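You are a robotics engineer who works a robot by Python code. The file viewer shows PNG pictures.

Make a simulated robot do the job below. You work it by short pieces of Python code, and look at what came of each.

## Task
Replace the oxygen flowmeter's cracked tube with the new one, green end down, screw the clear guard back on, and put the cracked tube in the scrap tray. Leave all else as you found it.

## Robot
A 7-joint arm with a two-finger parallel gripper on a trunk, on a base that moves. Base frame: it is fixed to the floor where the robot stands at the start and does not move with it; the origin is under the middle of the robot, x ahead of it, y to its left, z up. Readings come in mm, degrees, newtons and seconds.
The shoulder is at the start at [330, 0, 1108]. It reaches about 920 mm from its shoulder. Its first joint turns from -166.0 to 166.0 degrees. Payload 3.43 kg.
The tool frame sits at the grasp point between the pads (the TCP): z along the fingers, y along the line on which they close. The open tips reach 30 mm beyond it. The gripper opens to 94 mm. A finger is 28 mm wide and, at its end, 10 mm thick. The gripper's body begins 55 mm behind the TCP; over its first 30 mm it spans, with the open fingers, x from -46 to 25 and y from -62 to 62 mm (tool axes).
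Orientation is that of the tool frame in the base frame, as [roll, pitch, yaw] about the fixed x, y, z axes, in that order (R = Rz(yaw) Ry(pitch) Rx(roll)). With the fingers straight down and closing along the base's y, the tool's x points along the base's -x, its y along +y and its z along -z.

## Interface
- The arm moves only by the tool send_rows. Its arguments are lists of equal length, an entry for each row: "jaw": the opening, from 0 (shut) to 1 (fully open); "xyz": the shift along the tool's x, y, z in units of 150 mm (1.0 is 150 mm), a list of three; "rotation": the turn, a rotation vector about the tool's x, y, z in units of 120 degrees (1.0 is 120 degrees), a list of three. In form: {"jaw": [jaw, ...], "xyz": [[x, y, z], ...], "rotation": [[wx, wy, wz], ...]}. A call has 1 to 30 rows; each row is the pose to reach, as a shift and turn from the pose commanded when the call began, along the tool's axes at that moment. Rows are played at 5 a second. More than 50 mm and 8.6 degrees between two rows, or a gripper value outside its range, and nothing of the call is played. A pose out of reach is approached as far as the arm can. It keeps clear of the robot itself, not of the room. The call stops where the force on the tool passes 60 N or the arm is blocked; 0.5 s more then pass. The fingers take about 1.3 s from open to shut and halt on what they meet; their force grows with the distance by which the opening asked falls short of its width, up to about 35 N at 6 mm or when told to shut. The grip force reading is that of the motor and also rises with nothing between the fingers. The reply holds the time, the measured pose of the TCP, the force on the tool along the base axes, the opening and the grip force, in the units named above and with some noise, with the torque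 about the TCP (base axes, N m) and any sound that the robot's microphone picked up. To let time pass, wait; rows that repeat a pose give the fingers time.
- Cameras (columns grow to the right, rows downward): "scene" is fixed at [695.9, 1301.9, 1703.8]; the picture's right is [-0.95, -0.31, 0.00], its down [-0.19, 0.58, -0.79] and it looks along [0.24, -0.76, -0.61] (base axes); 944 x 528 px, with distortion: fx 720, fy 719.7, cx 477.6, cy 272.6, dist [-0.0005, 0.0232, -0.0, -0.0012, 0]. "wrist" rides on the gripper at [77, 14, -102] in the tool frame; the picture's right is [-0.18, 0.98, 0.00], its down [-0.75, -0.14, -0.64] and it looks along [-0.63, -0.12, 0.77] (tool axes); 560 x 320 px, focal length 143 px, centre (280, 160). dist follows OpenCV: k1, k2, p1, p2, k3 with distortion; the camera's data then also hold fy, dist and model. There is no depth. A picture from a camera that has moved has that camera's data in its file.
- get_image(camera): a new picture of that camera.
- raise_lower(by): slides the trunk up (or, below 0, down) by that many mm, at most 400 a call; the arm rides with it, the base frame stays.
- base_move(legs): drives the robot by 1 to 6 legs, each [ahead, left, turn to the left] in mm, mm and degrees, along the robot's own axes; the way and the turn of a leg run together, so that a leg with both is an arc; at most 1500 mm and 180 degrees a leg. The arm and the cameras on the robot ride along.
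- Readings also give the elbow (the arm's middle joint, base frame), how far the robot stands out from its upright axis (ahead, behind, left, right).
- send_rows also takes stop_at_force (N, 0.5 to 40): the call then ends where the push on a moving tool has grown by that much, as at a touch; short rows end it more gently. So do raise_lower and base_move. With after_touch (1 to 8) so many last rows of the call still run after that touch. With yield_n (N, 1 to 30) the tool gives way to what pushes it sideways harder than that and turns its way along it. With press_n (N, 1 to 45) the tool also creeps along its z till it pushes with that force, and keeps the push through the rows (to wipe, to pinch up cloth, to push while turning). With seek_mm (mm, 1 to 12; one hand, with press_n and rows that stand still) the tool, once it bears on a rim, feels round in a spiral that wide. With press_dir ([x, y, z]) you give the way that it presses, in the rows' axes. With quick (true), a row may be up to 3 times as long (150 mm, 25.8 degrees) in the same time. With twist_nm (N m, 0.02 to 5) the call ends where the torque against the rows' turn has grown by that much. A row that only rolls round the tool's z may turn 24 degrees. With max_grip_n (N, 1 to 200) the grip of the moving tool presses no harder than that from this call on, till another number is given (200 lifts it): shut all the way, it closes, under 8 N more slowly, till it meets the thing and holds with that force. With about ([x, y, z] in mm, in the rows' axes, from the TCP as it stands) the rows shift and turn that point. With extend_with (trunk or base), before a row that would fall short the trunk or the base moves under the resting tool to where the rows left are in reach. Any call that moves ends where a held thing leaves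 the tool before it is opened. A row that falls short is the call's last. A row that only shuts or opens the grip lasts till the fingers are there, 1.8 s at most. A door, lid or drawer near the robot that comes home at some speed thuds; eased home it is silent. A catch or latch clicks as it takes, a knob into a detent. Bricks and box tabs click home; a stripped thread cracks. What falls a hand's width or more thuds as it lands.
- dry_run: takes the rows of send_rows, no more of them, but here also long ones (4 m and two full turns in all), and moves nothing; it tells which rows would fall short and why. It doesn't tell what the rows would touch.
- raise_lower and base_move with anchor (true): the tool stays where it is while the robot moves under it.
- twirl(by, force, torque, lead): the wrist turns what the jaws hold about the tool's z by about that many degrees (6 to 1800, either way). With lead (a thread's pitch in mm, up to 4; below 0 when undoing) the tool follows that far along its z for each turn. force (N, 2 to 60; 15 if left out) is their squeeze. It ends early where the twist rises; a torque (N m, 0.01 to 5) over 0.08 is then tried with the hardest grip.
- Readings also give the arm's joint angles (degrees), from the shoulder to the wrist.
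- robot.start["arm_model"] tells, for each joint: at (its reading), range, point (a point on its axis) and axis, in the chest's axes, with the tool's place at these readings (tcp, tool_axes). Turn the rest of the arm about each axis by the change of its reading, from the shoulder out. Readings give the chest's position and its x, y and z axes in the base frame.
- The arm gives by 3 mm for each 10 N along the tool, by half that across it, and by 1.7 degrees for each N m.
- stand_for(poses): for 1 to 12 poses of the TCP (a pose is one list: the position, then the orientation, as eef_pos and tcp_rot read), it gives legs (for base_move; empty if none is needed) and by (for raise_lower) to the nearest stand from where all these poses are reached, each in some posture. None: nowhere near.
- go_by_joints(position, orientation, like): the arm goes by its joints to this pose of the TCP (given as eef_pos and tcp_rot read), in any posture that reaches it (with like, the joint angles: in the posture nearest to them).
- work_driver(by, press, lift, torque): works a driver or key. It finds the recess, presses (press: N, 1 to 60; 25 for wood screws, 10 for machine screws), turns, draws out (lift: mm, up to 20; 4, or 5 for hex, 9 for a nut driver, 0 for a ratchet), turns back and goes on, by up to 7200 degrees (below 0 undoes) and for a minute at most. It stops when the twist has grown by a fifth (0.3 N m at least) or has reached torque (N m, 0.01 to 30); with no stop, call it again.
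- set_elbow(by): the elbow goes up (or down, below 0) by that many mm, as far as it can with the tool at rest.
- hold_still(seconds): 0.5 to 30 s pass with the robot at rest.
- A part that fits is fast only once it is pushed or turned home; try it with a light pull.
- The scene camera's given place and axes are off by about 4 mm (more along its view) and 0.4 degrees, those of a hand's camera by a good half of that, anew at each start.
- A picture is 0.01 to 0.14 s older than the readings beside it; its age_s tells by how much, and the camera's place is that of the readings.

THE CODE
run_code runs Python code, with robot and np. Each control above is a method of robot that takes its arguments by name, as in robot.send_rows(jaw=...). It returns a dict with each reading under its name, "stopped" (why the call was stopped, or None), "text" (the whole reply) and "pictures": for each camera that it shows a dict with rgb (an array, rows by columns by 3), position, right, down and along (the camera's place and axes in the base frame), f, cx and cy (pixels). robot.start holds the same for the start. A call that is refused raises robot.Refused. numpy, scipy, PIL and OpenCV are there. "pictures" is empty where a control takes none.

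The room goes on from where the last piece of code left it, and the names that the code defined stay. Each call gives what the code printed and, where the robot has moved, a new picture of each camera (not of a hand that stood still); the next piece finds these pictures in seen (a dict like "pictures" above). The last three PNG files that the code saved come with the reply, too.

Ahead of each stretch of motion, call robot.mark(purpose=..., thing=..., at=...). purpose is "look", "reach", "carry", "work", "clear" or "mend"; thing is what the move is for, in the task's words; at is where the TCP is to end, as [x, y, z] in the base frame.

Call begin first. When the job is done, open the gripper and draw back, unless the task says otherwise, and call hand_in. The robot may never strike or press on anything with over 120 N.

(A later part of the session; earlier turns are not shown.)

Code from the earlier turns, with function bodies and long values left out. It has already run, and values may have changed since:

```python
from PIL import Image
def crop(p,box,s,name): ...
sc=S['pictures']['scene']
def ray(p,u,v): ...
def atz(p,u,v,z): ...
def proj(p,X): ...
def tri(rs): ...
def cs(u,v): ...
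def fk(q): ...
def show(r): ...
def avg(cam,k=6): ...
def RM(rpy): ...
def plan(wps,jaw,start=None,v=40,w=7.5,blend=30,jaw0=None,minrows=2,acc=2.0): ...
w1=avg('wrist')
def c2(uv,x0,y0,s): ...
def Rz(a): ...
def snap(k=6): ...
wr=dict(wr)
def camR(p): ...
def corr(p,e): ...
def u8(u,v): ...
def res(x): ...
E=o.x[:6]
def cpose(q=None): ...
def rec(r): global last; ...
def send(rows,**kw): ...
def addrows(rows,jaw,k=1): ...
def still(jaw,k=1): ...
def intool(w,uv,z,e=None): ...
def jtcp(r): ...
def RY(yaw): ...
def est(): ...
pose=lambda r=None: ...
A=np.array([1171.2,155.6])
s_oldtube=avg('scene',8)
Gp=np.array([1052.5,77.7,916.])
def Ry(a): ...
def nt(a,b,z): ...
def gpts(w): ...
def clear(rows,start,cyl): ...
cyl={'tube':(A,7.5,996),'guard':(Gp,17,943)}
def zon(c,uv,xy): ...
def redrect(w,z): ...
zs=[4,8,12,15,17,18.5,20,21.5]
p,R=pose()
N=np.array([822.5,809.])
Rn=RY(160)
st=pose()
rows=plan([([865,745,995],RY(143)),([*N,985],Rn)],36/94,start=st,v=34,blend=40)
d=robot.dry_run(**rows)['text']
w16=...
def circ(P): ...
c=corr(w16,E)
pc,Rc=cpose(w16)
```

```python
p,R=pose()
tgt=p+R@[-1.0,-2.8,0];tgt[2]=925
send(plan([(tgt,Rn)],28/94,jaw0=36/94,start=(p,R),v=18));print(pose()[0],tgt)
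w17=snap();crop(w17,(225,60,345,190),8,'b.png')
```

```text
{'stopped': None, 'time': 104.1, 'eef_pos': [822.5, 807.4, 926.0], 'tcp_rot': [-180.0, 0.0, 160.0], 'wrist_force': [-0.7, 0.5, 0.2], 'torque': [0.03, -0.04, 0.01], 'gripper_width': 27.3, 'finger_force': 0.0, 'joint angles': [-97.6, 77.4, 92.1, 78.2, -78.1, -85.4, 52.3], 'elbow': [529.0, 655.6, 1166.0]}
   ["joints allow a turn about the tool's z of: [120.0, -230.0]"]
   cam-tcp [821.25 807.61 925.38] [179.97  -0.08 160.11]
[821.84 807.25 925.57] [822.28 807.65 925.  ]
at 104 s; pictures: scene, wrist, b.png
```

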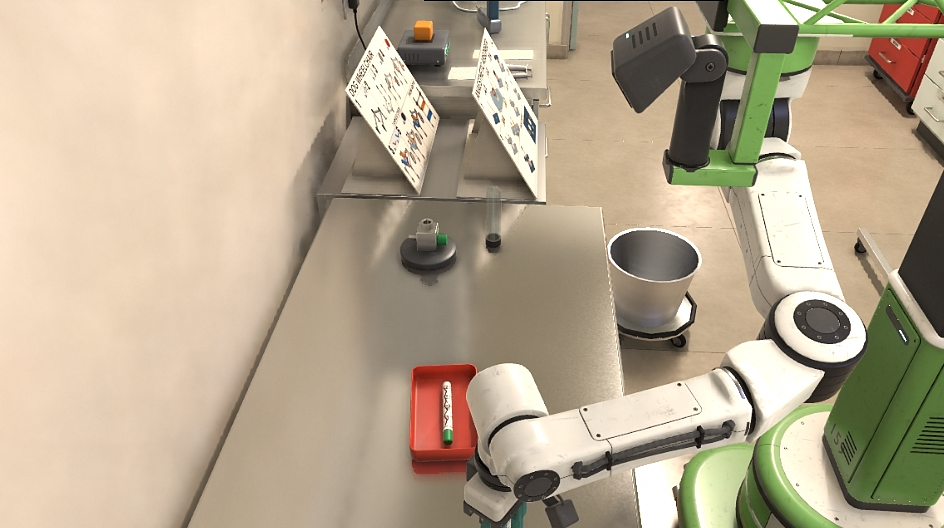

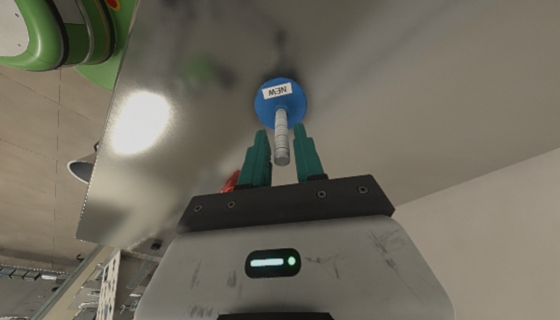

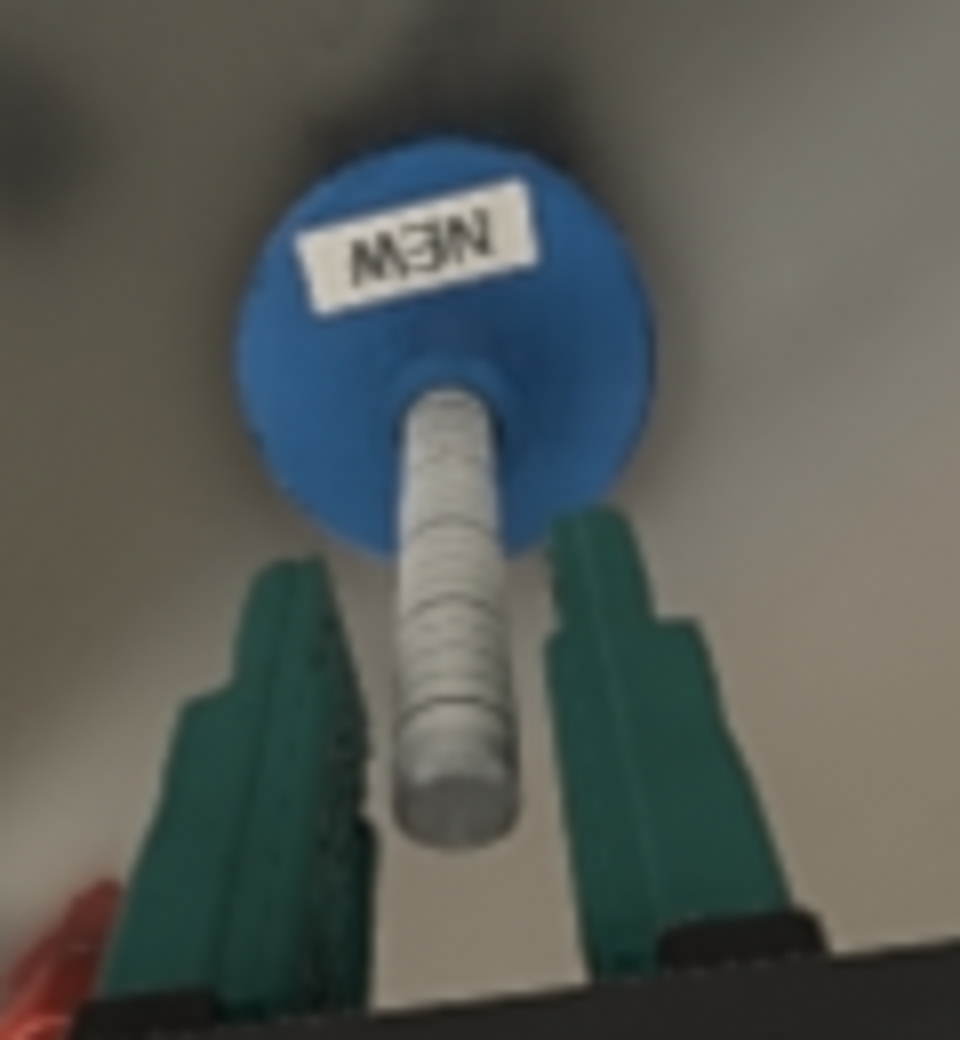

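```python
send(still(0,3),max_grip_n=20);pN=pose();print(pN[0])
w18=snap();crop(w18,(225,60,345,190),8,'a.png')
robot.mark(purpose='carry',thing='new tube',at=[1171.2,155.6,983])
p,R=pose()
zs=[3,9,18,30,44,58,70,78]
send(dict(jaw=[0.]*len(zs),xyz=[list(map(float,R.T@np.array([0,0,z])/150)) for z in zs],rotation=[[0,0,0]]*len(zs)));print(pose()[0])
w19=snap();crop(w19,(225,60,345,190),8,'b.png')
s19=avg('scene',3);crop(s19,(455,428,555,528),8,'c.png')
```

```text
{'stopped': None, 'time': 106.1, 'eef_pos': [822.1, 807.0, 926.3], 'tcp_rot': [-180.0, 0.0, 160.0], 'wrist_force': [-1.0, -0.1, 1.6], 'torque': [0.01, 0.01, -0.01], 'gripper_width': 13.6, 'finger_force': 18.2, 'joint angles': [-97.6, 77.4, 92.1, 78.4, -78.0, -85.5, 52.1], 'elbow': [529.0, 655.6, 1166.0]}
   ['mean force: [-0.33, 0.2, 0.31]', "joints allow a turn about the tool's z of: [120.0, -230.0]"]
   cam-tcp [820.97 807.2  925.59] [179.96  -0.15 160.14]
[821.67 806.7  925.78]
{'stopped': None, 'time': 108.2, 'eef_pos': [820.8, 807.7, 1003.2], 'tcp_rot': [-180.0, 0.0, 160.0], 'wrist_force': [0.3, -0.2, 0.4], 'torque': [0.0, -0.03, -0.02], 'gripper_width': 13.6, 'finger_force': 18.4, 'joint angles': [-98.0, 83.5, 87.8, 81.0, -83.2, -91.1, 50.8], 'elbow': [528.1, 663.6, 1206.7]}
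   ["joints allow a turn about the tool's z of: [120.0, -230.0]"]
   cam-tcp [ 821.44  807.65 1002.73] [-179.98    0.02  160.18]
[ 821.29  807.28 1002.82]
at 108 s; pictures: scene, wrist, a.png, b.png, c.png
```

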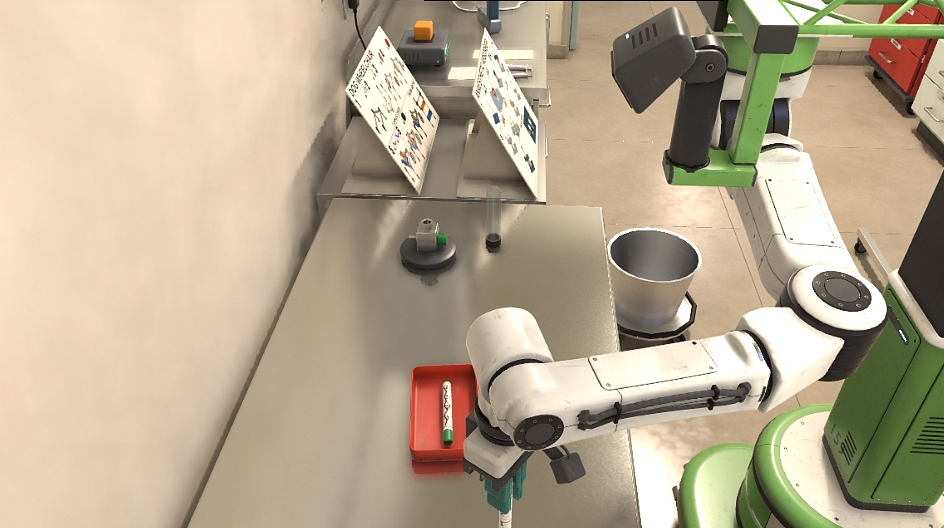

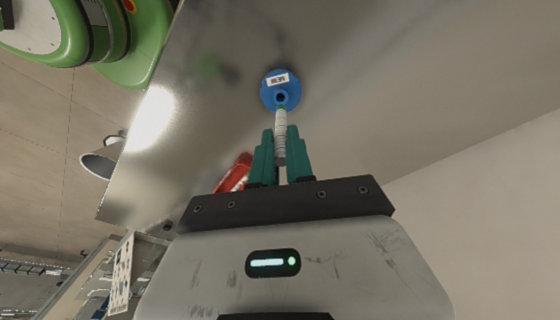

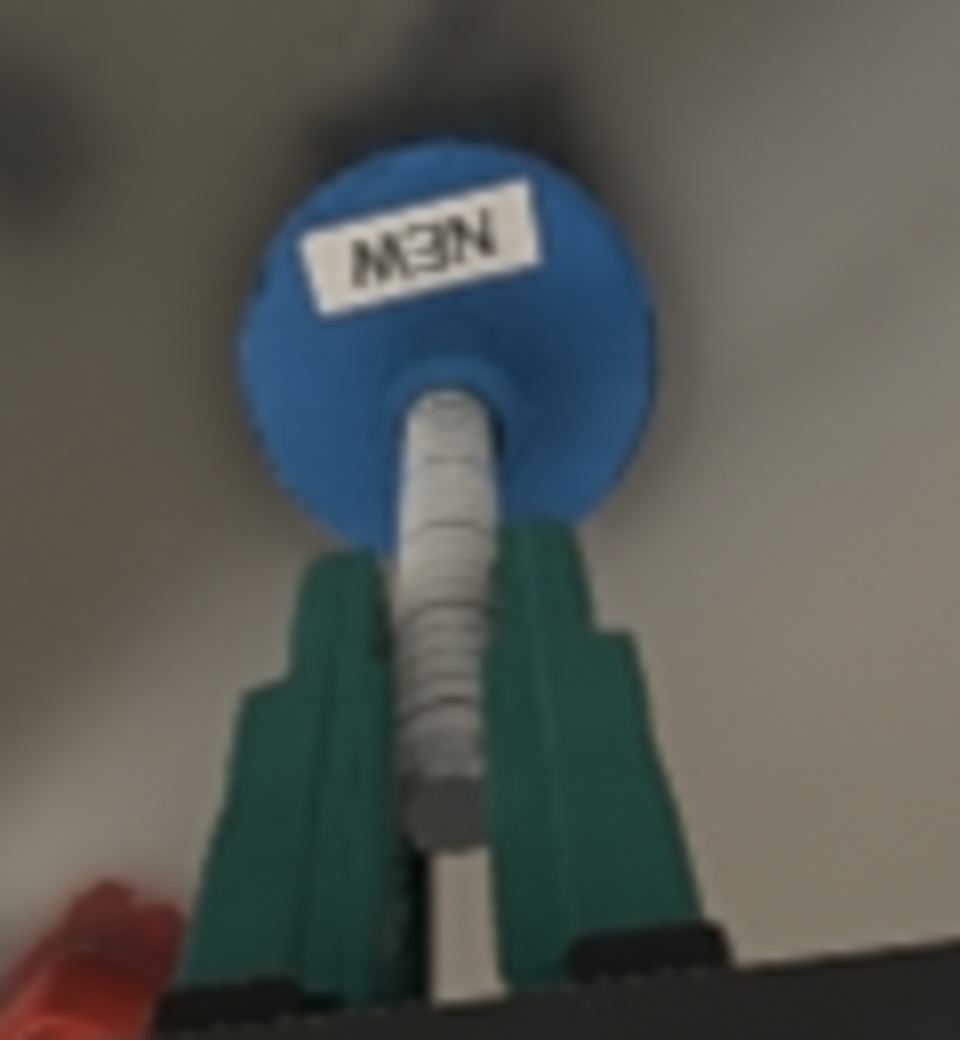

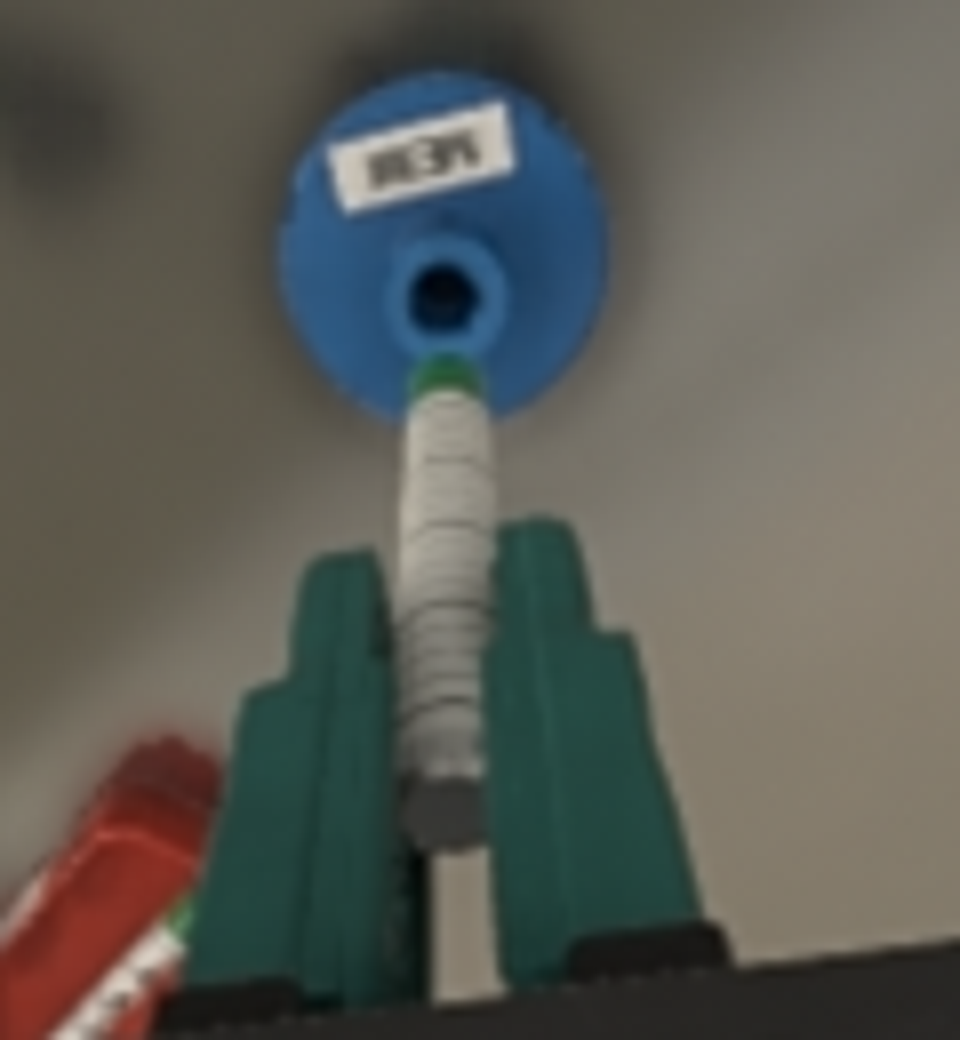

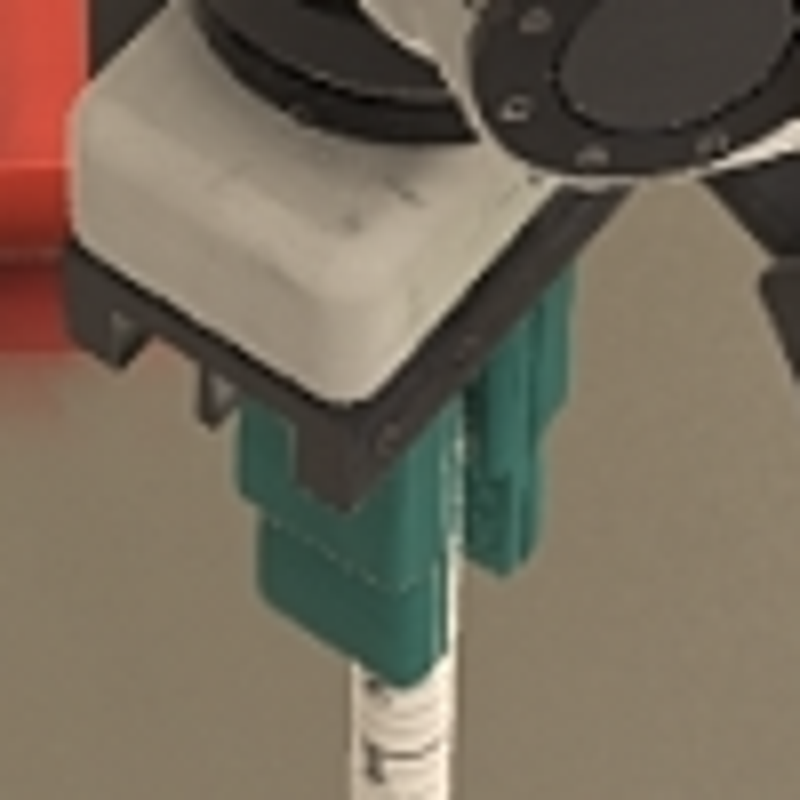

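```python
s_empty=avg('scene',8)
st=pose();Ri=RY(-170)
rows=plan([([1140,215,1040],RY(-174)),([*A,1022],Ri)],0,start=st,v=44,blend=40,acc=2.5)
d=robot.dry_run(**rows)['text'];print(len(rows['jaw']),d)
if 'every row' in d:
    send(rows);print(pose()[0])
    w20=snap();crop(w20,(250,65,310,135),14,'b.png')
    s20=avg('scene',8);crop(s20,(400,160,456,250),12,'a.png')
```

```text
20 every row is in reach
{'stopped': None, 'time': 112.7, 'eef_pos': [1171.7, 155.5, 1023.5], 'tcp_rot': [180.0, 0.3, -170.0], 'wrist_force': [0.5, 0.9, -0.8], 'torque': [0.01, -0.02, 0.0], 'gripper_width': 13.6, 'finger_force': 18.6, 'joint angles': [-10.4, 81.9, 81.6, 74.2, -79.8, -95.7, -59.1], 'elbow': [975.6, 422.0, 1202.9]}
   ["joints allow a turn about the tool's z of: [230.0, -120.0]"]
   cam-tcp [1171.93  154.31 1022.53] [-179.91    0.08 -170.04]
[1171.95  154.56 1023.05]
at 113 s; pictures: scene, wrist, b.png, a.png
```

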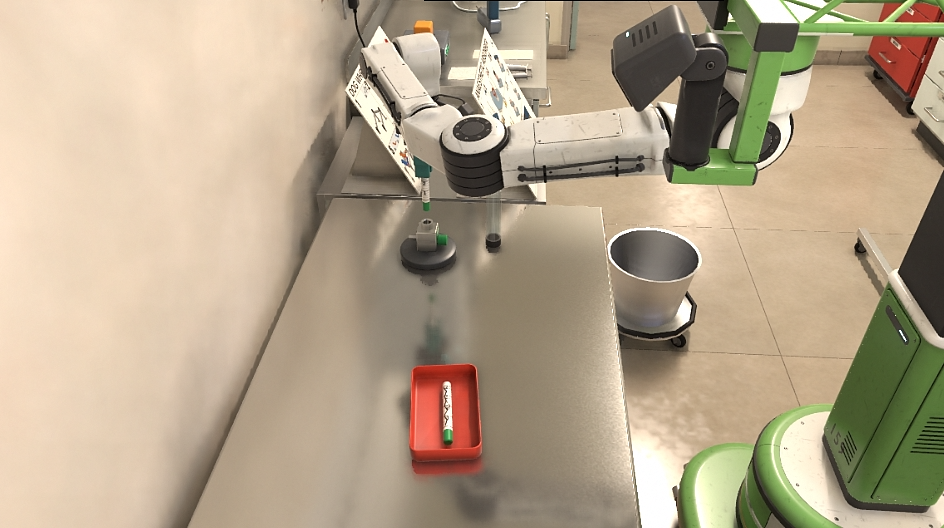

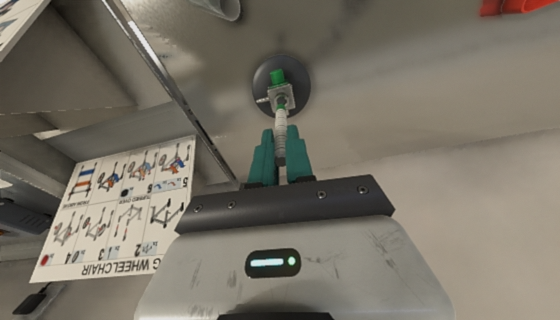

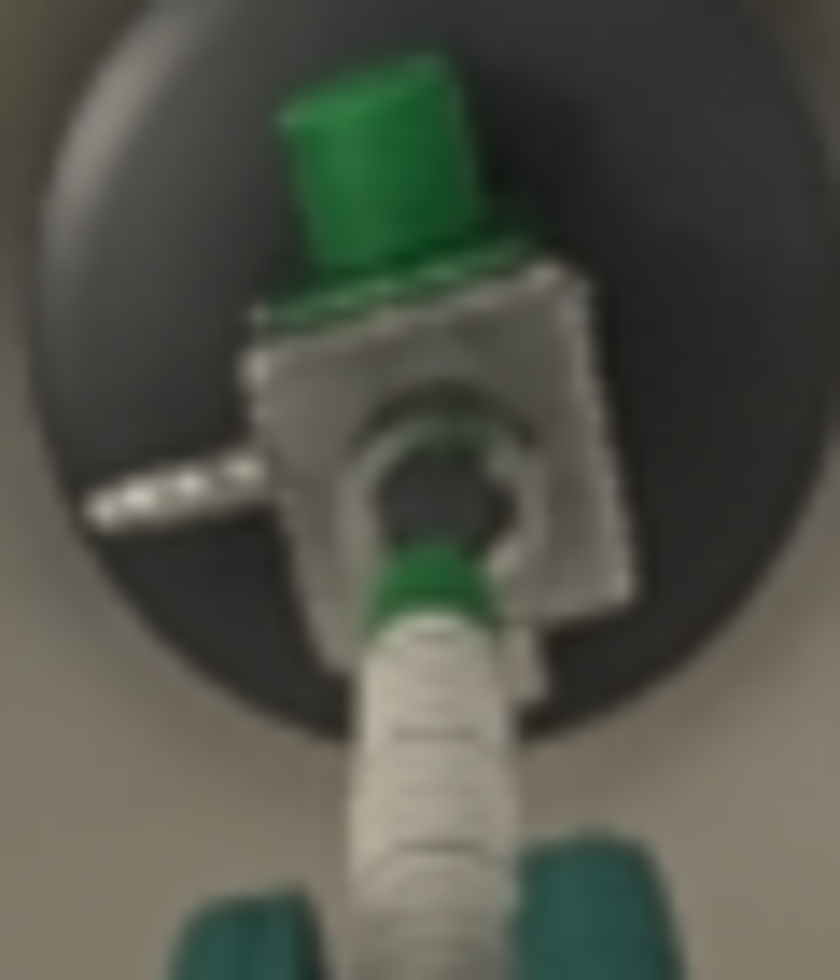

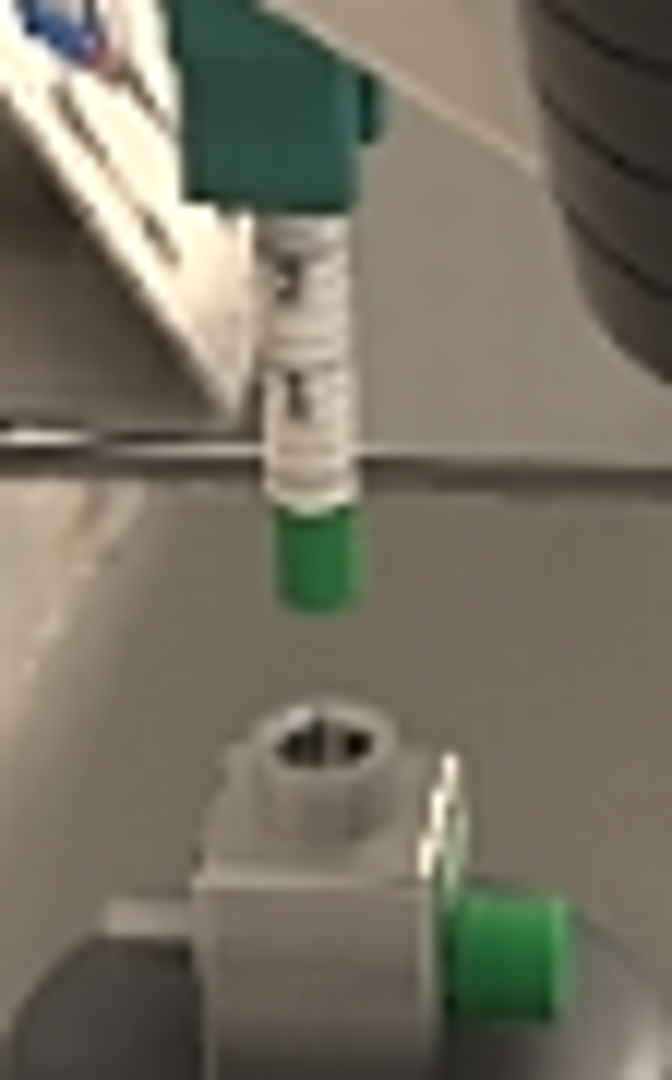

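```python
p,R=pose()
tgt=p+R@[0,1.3,0];tgt[2]=1000
send(plan([(tgt,Ri)],0,start=(p,R),v=8));print(pose()[0],tgt)
w21=snap();crop(w21,(250,65,310,135),14,'b.png')
s21=avg('scene',8)
ims=[Image.fromarray(s['rgb']).crop((410,185,446,240)).resize((36*16,55*16),Image.BICUBIC) for s in(s21,s_oldtube)]
Image.fromarray(np.hstack([np.array(i) for i in ims])).save('a.png')
```

```text
{'stopped': None, 'time': 114.2, 'eef_pos': [1170.9, 154.9, 1000.2], 'tcp_rot': [180.0, 0.3, -170.0], 'wrist_force': [0.0, 0.1, -0.1], 'torque': [0.02, -0.03, 0.0], 'gripper_width': 13.6, 'finger_force': 18.2, 'joint angles': [-10.6, 79.8, 82.5, 74.3, -78.0, -94.2, -58.9], 'elbow': [971.9, 418.5, 1188.0]}
   ["joints allow a turn about the tool's z of: [230.0, -110.0]"]
   cam-tcp [1170.12  154.41  999.47] [-179.87    0.18 -170.02]
[1170.68  154.4   999.78] [1171.73  155.84 1000.  ]
at 114 s; pictures: scene, wrist, b.png, a.png
```

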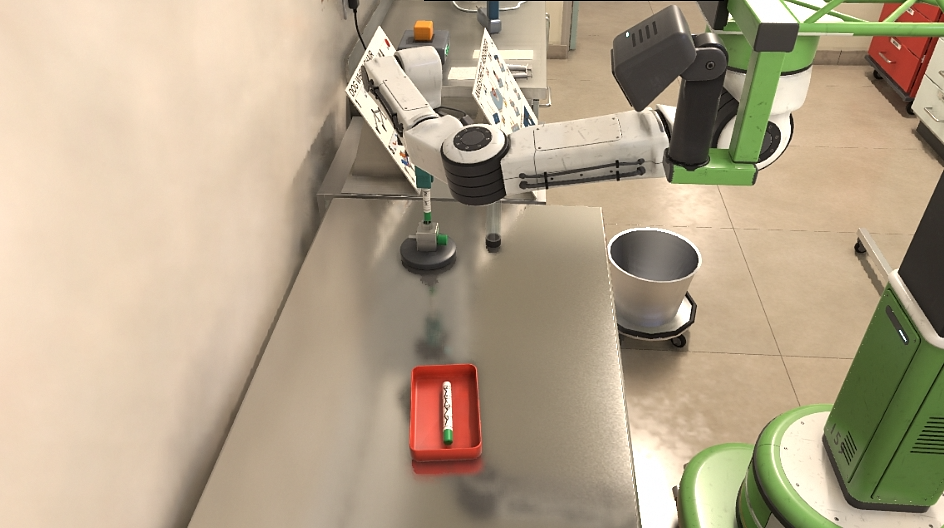

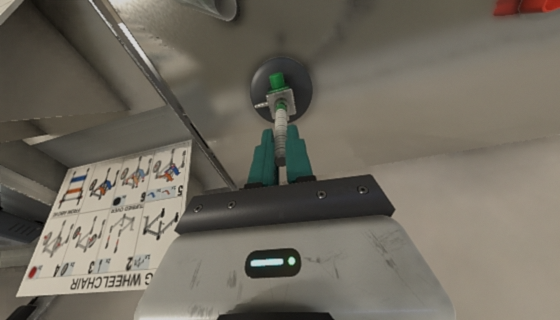

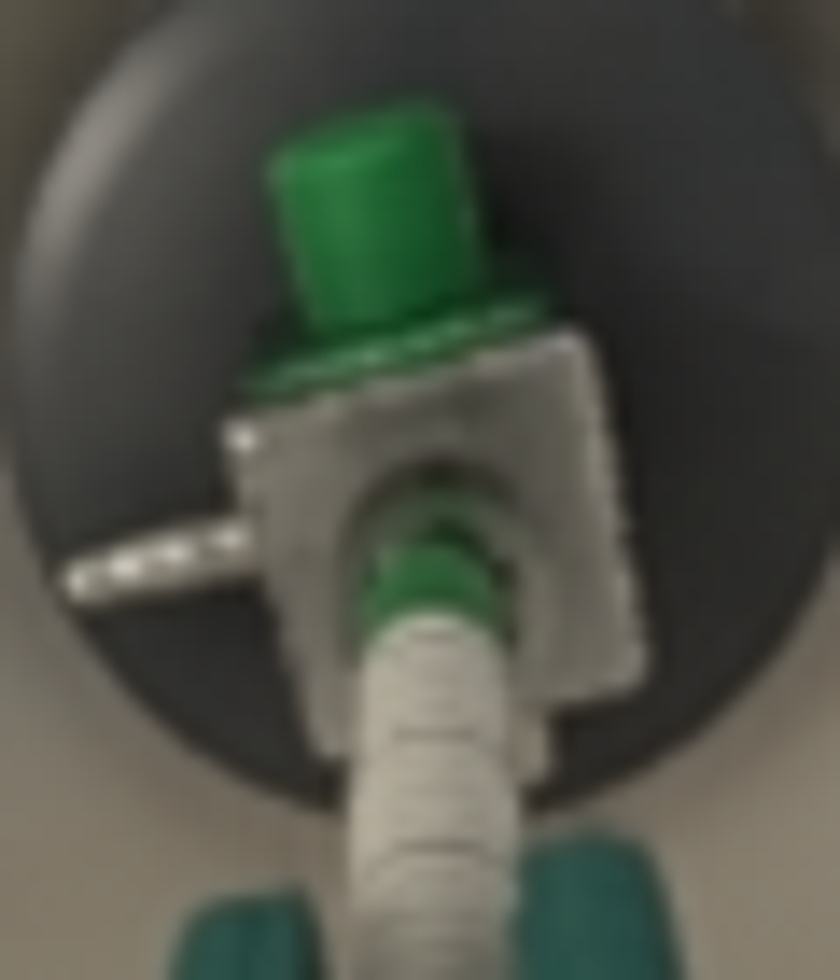

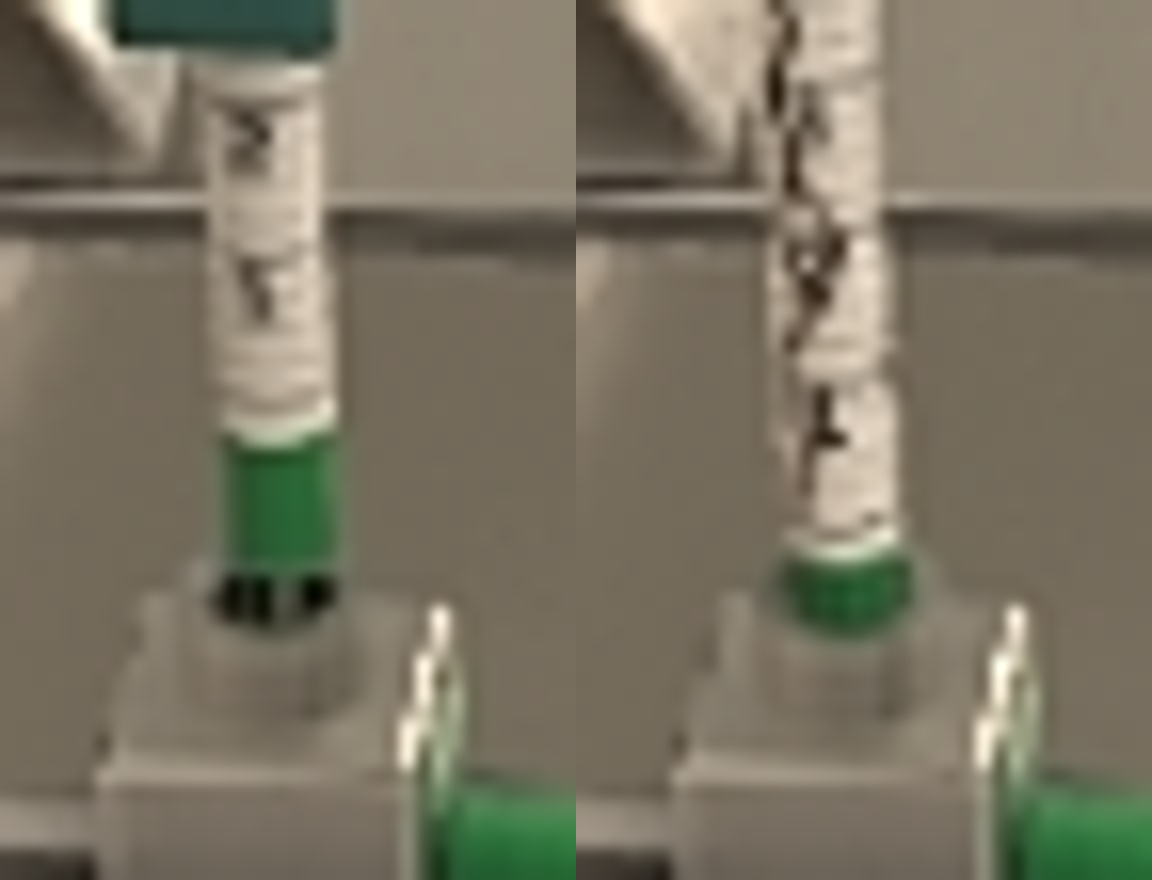

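```python
def rel(ds,jaw=0.):
    p,R=pose();return dict(jaw=[float(jaw)]*len(ds),xyz=[list(map(float,R.T@np.array(d)/150)) for d in ds],rotation=[[0,0,0]]*len(ds))
robot.mark(purpose='work',thing='new tube',at=[1171.9,155.3,982])
send(rel([[1.25,.9,-z] for z in(1,3,5,7,9,11,13,15,17,19,20)]),stop_at_force=6);print(pose()[0])
w22=snap();crop(w22,(250,65,310,135),12,'b.png')
def cmp(s,ref,name='a.png'):
    ims=[Image.fromarray(q['rgb']).crop((410,185,446,240)).resize((36*16,55*16),Image.BICUBIC) for q in(s,ref)]
    Image.fromarray(np.hstack([np.array(i) for i in ims])).save(name)
s22=avg('scene',8);cmp(s22,s_oldtube)
```

```text
{'stopped': None, 'time': 116.6, 'eef_pos': [1171.5, 156.3, 981.9], 'tcp_rot': [180.0, 0.2, -170.0], 'wrist_force': [2.3, -1.3, 4.9], 'torque': [0.02, -0.15, -0.01], 'gripper_width': 13.6, 'finger_force': 18.0, 'joint angles': [-10.6, 78.2, 83.0, 73.6, -76.7, -93.1, -58.2], 'elbow': [974.3, 420.7, 1178.9]}
   ["joints allow a turn about the tool's z of: [230.0, -120.0]", 'heard: snap']
   cam-tcp [1172.75  157.63  981.67] [-179.92    0.03 -169.95]
[1172.11  156.22  981.92]
at 117 s; pictures: scene, wrist, b.png, a.png
```

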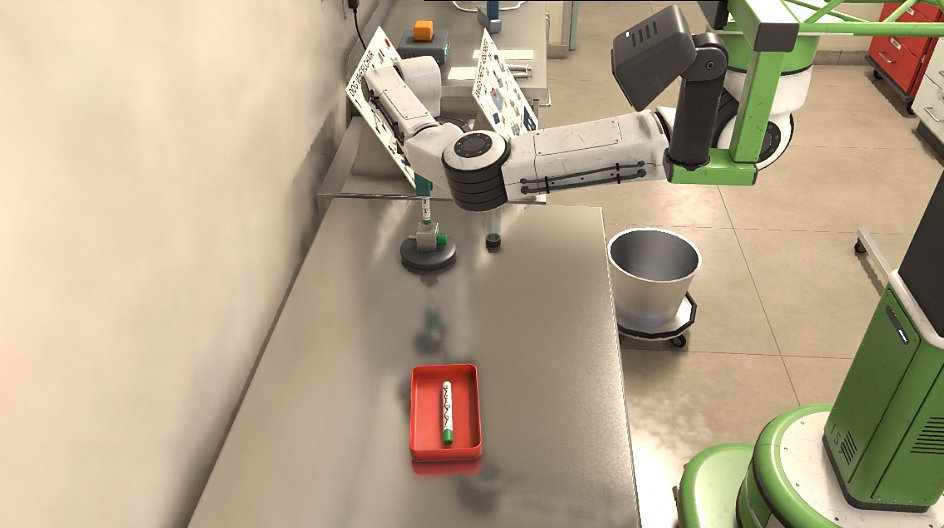

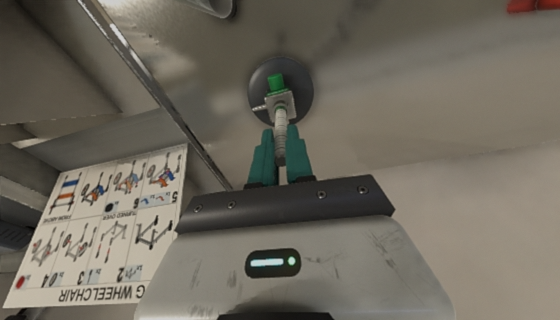

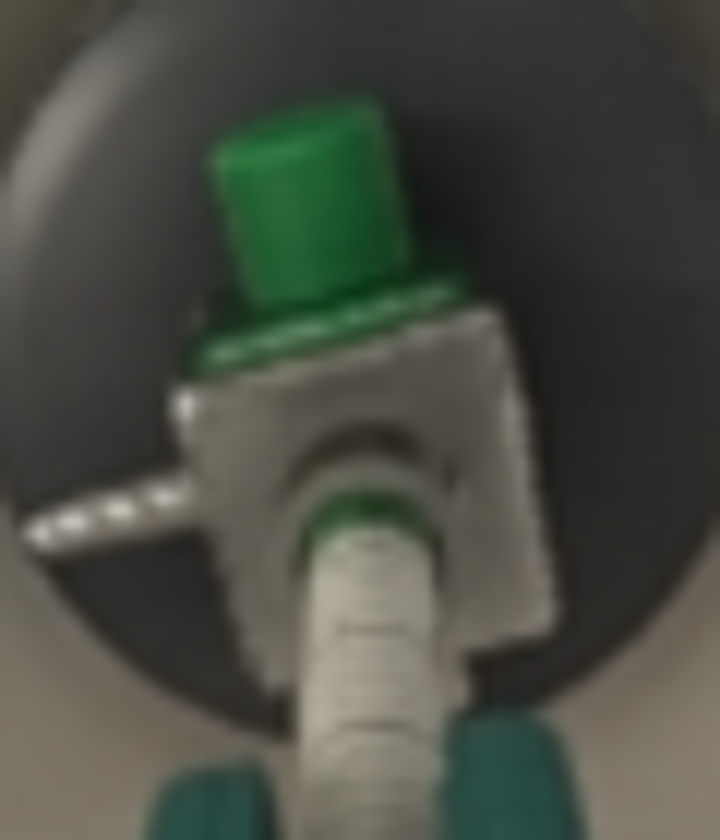

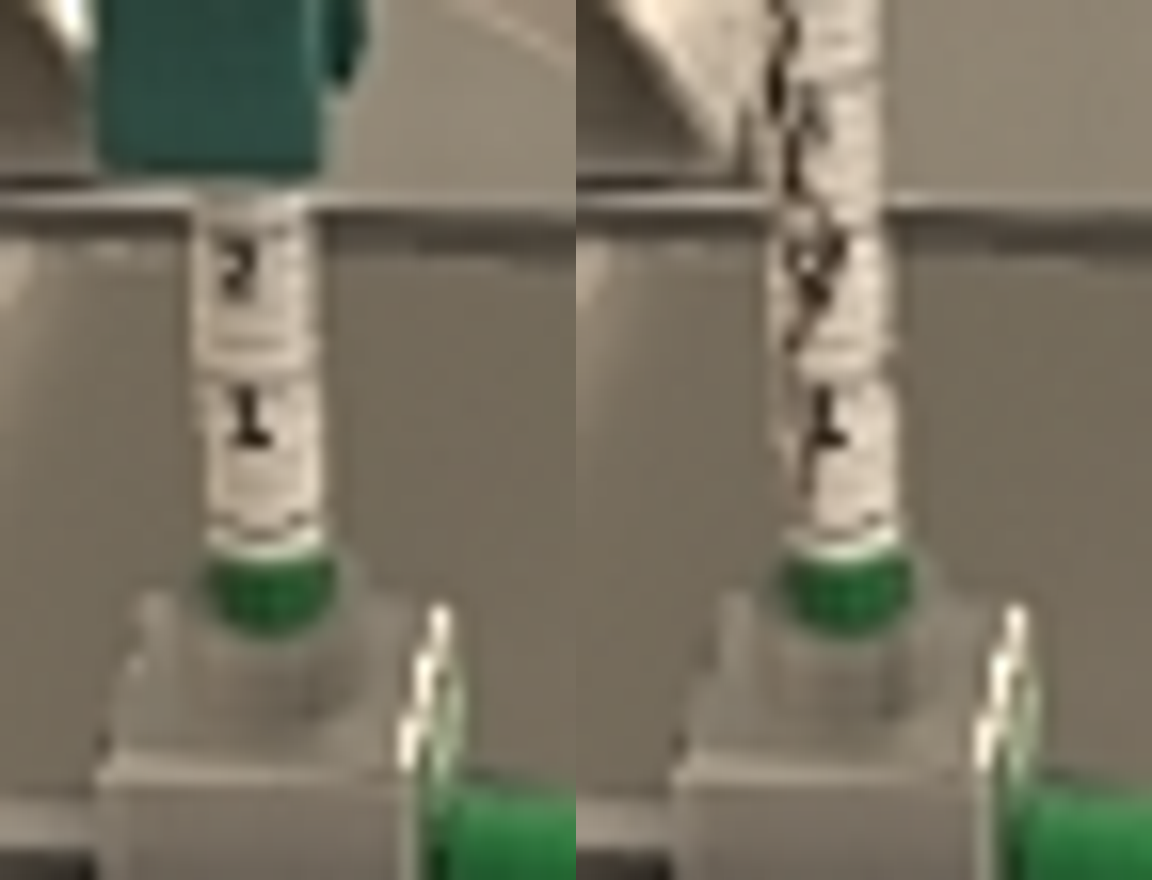

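```python
send(rel([[.2,-.1,1.2],[.3,-.2,2.3],[.3,-.2,2.3],[.3,-.2,2.3],[.3,-.2,2.3]]));print(pose()[0])
s23=avg('scene',8);cmp(s23,s_oldtube)
```

```text
{'stopped': None, 'time': 117.7, 'eef_pos': [1171.5, 156.3, 981.9], 'tcp_rot': [180.0, 0.2, -170.0], 'wrist_force': [1.8, 0.1, 1.0], 'torque': [0.08, -0.14, -0.01], 'gripper_width': 13.6, 'finger_force': 18.2, 'joint angles': [-10.6, 78.2, 83.0, 73.6, -76.7, -93.1, -58.2], 'elbow': [971.2, 417.8, 1177.8]}
   ['mean force: [2.23, 0.19, 1.58]', "joints allow a turn about the tool's z of: [230.0, -120.0]"]
   cam-tcp [1172.74  157.59  981.65] [-179.95    0.03 -169.94]
[1172.13  156.23  981.87]
at 118 s; pictures: scene, wrist, a.png
```

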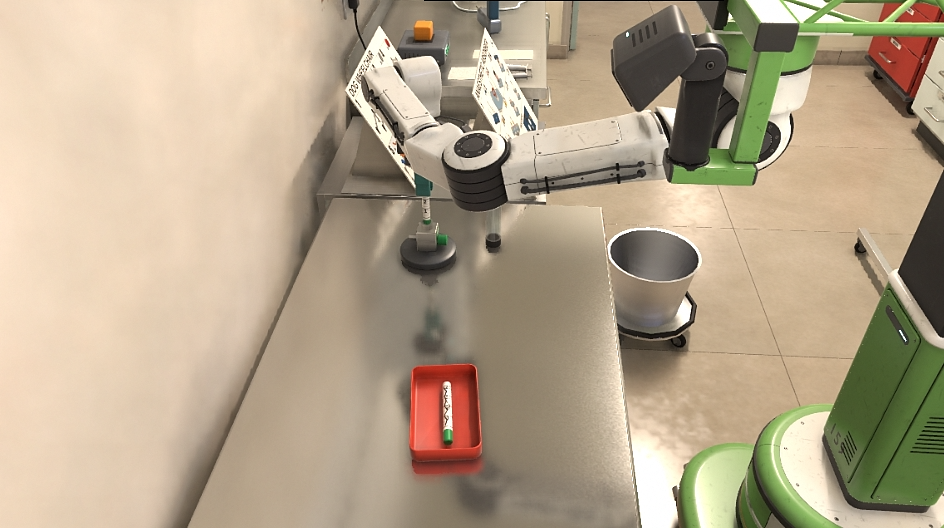

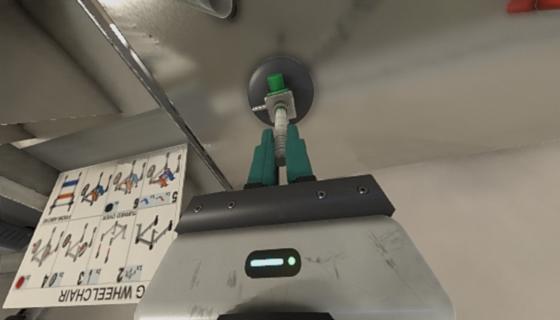

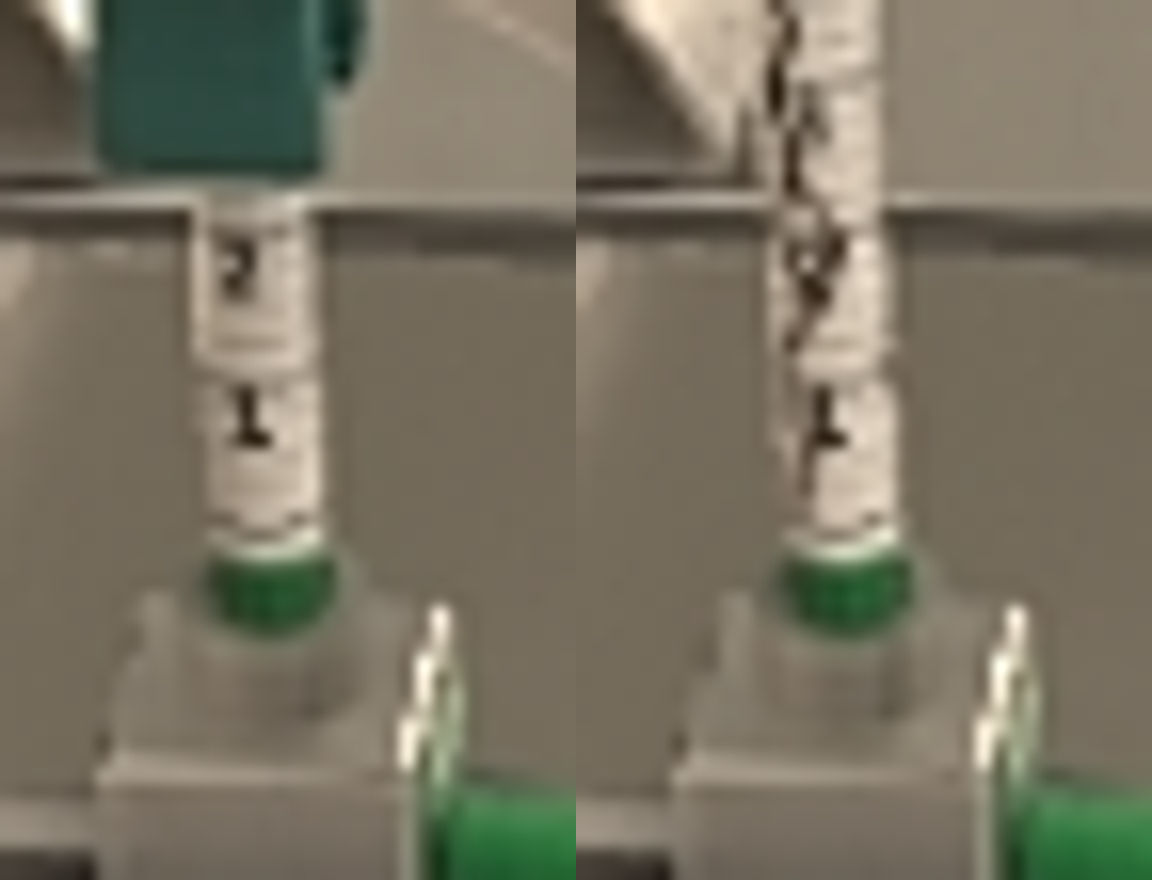

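```python
send(rel([[.2,0,1],[.3,0,1.9],[.3,0,1.9],[.3,0,1.9],[.3,0,1.9]]));print(pose()[0])
s23=avg('scene',8);cmp(s23,s_oldtube)
```

```text
{'stopped': None, 'time': 118.8, 'eef_pos': [1171.8, 156.3, 981.9], 'tcp_rot': [-179.9, -0.1, -170.1], 'wrist_force': [-0.7, -0.3, -4.6], 'torque': [0.06, -0.08, 0.04], 'gripper_width': 13.6, 'finger_force': 17.9, 'joint angles': [-10.5, 78.2, 82.9, 73.3, -76.8, -93.2, -58.0], 'elbow': [971.2, 417.8, 1177.8]}
   ['mean force: [-0.48, -0.36, -3.89]', "joints allow a turn about the tool's z of: [230.0, -120.0]"]
   cam-tcp [1171.95  155.18  981.69] [-179.85   -0.04 -170.03]
[1172.21  155.41  981.96]
at 119 s; pictures: scene, wrist, a.png
```

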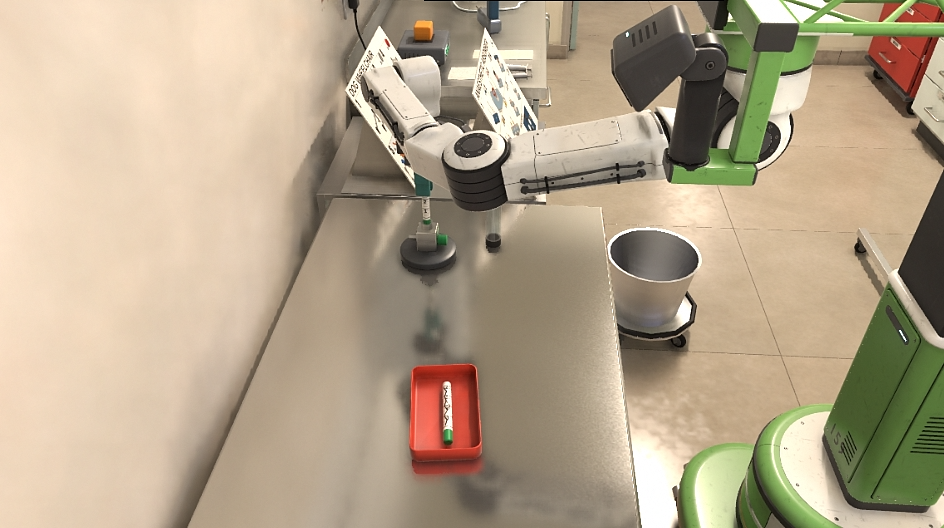

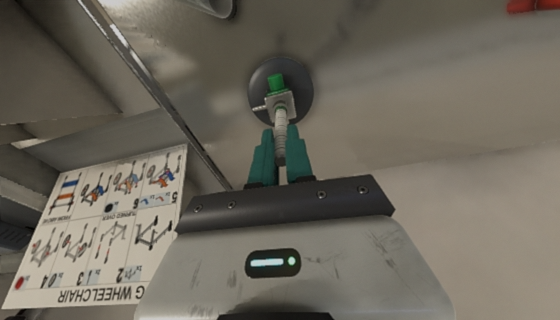

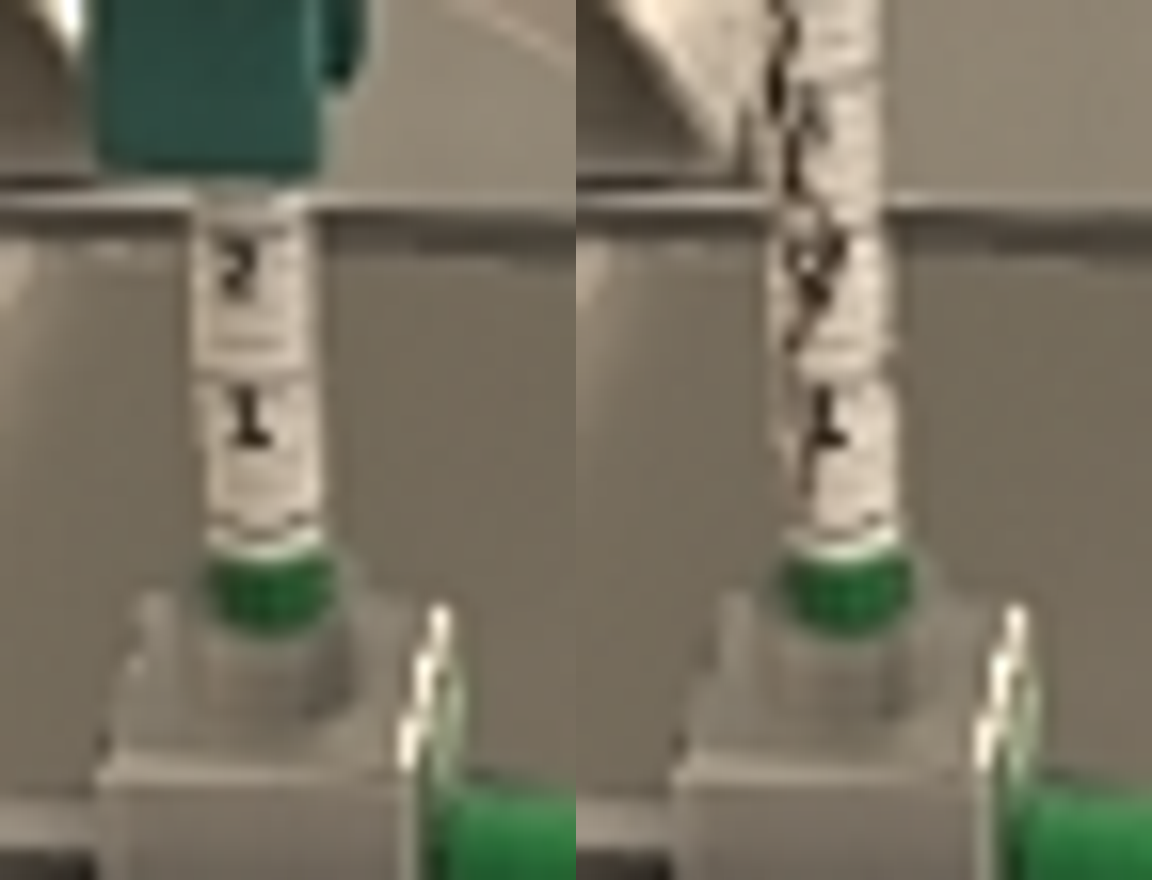

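```python
pT=pose();p,R=pT;st=(p+[0,0,1.5],R)
rows=still(36/94,2)
up=plan([(p+[0,0,72],R),([1100,108,1045],Ri),([Gp[0],Gp[1],990],Ri)],54/94,jaw0=36/94,start=st,v=28,blend=25)
print(clear({k:v[3:] for k,v in up.items()},st,cyl))
print([(R@np.array(x)*150).round(1).tolist() for x in up['xyz']])
```

```text
({'tube': 25.0, 'guard': 19.7}, np.float64(960.0))
[[-0.0, 0.0, 8.7], [-0.0, 0.0, 26.2], [-0.7, -0.5, 51.5], [-9.7, -6.4, 65.8], [-28.6, -18.8, 66.9], [-50.4, -33.1, 64.2], [-70.7, -46.3, 57.4], [-88.1, -57.5, 43.2], [-103.9, -67.6, 24.9], [-114.4, -74.3, 12.6], [-119.7, -77.7, 6.5]]
at 119 s; pictures: none, as the robot has not moved
```

```python
robot.mark(purpose='clear',thing='new tube',at=[1172,155.5,1050])
rec(robot.send_rows(**still(36/94,1)))
robot.mark(purpose='reach',thing='clear guard',at=[1052.5,77.7,916])
send(up);print(pose()[0])
w24=snap();crop(w24,(225,40,385,190),6,'b.png')
s24=avg('scene',5);crop(s24,(400,150,540,290),6,'a.png')
```

```text
{'stopped': None, 'time': 120.5, 'eef_pos': [1172.4, 155.6, 981.5], 'tcp_rot': [-179.9, -0.1, -170.1], 'wrist_force': [-0.7, 0.2, -0.9], 'torque': [0.02, -0.02, -0.02], 'gripper_width': 36.8, 'finger_force': 0.2, 'joint angles': [-10.4, 78.2, 82.9, 73.1, -76.7, -93.2, -57.9], 'elbow': [976.0, 418.9, 1176.4]}
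   ['mean force: [-0.82, -0.14, -0.54]', "joints allow a turn about the tool's z of: [230.0, -120.0]"]
   cam-tcp [1172.4   155.28  981.35] [-179.85   -0.07 -170.02]
{'stopped': None, 'time': 123.0, 'eef_pos': [1053.2, 79.0, 989.5], 'tcp_rot': [179.6, -0.3, -170.0], 'wrist_force': [-0.5, -0.8, -0.4], 'torque': [-0.01, -0.03, -0.03], 'gripper_width': 52.6, 'finger_force': 0.1, 'joint angles': [-6.9, 76.5, 84.0, 93.7, -77.0, -97.2, -81.8], 'elbow': [980.0, 395.7, 1163.6]}
   ["joints allow a turn about the tool's z of: [250.0, -90.0]"]
   cam-tcp [1052.81   79.79  989.3 ] [ 179.6    -0.3  -169.95]
[1053.24   78.93  989.46]
at 123 s; pictures: scene, wrist, b.png, a.png
```

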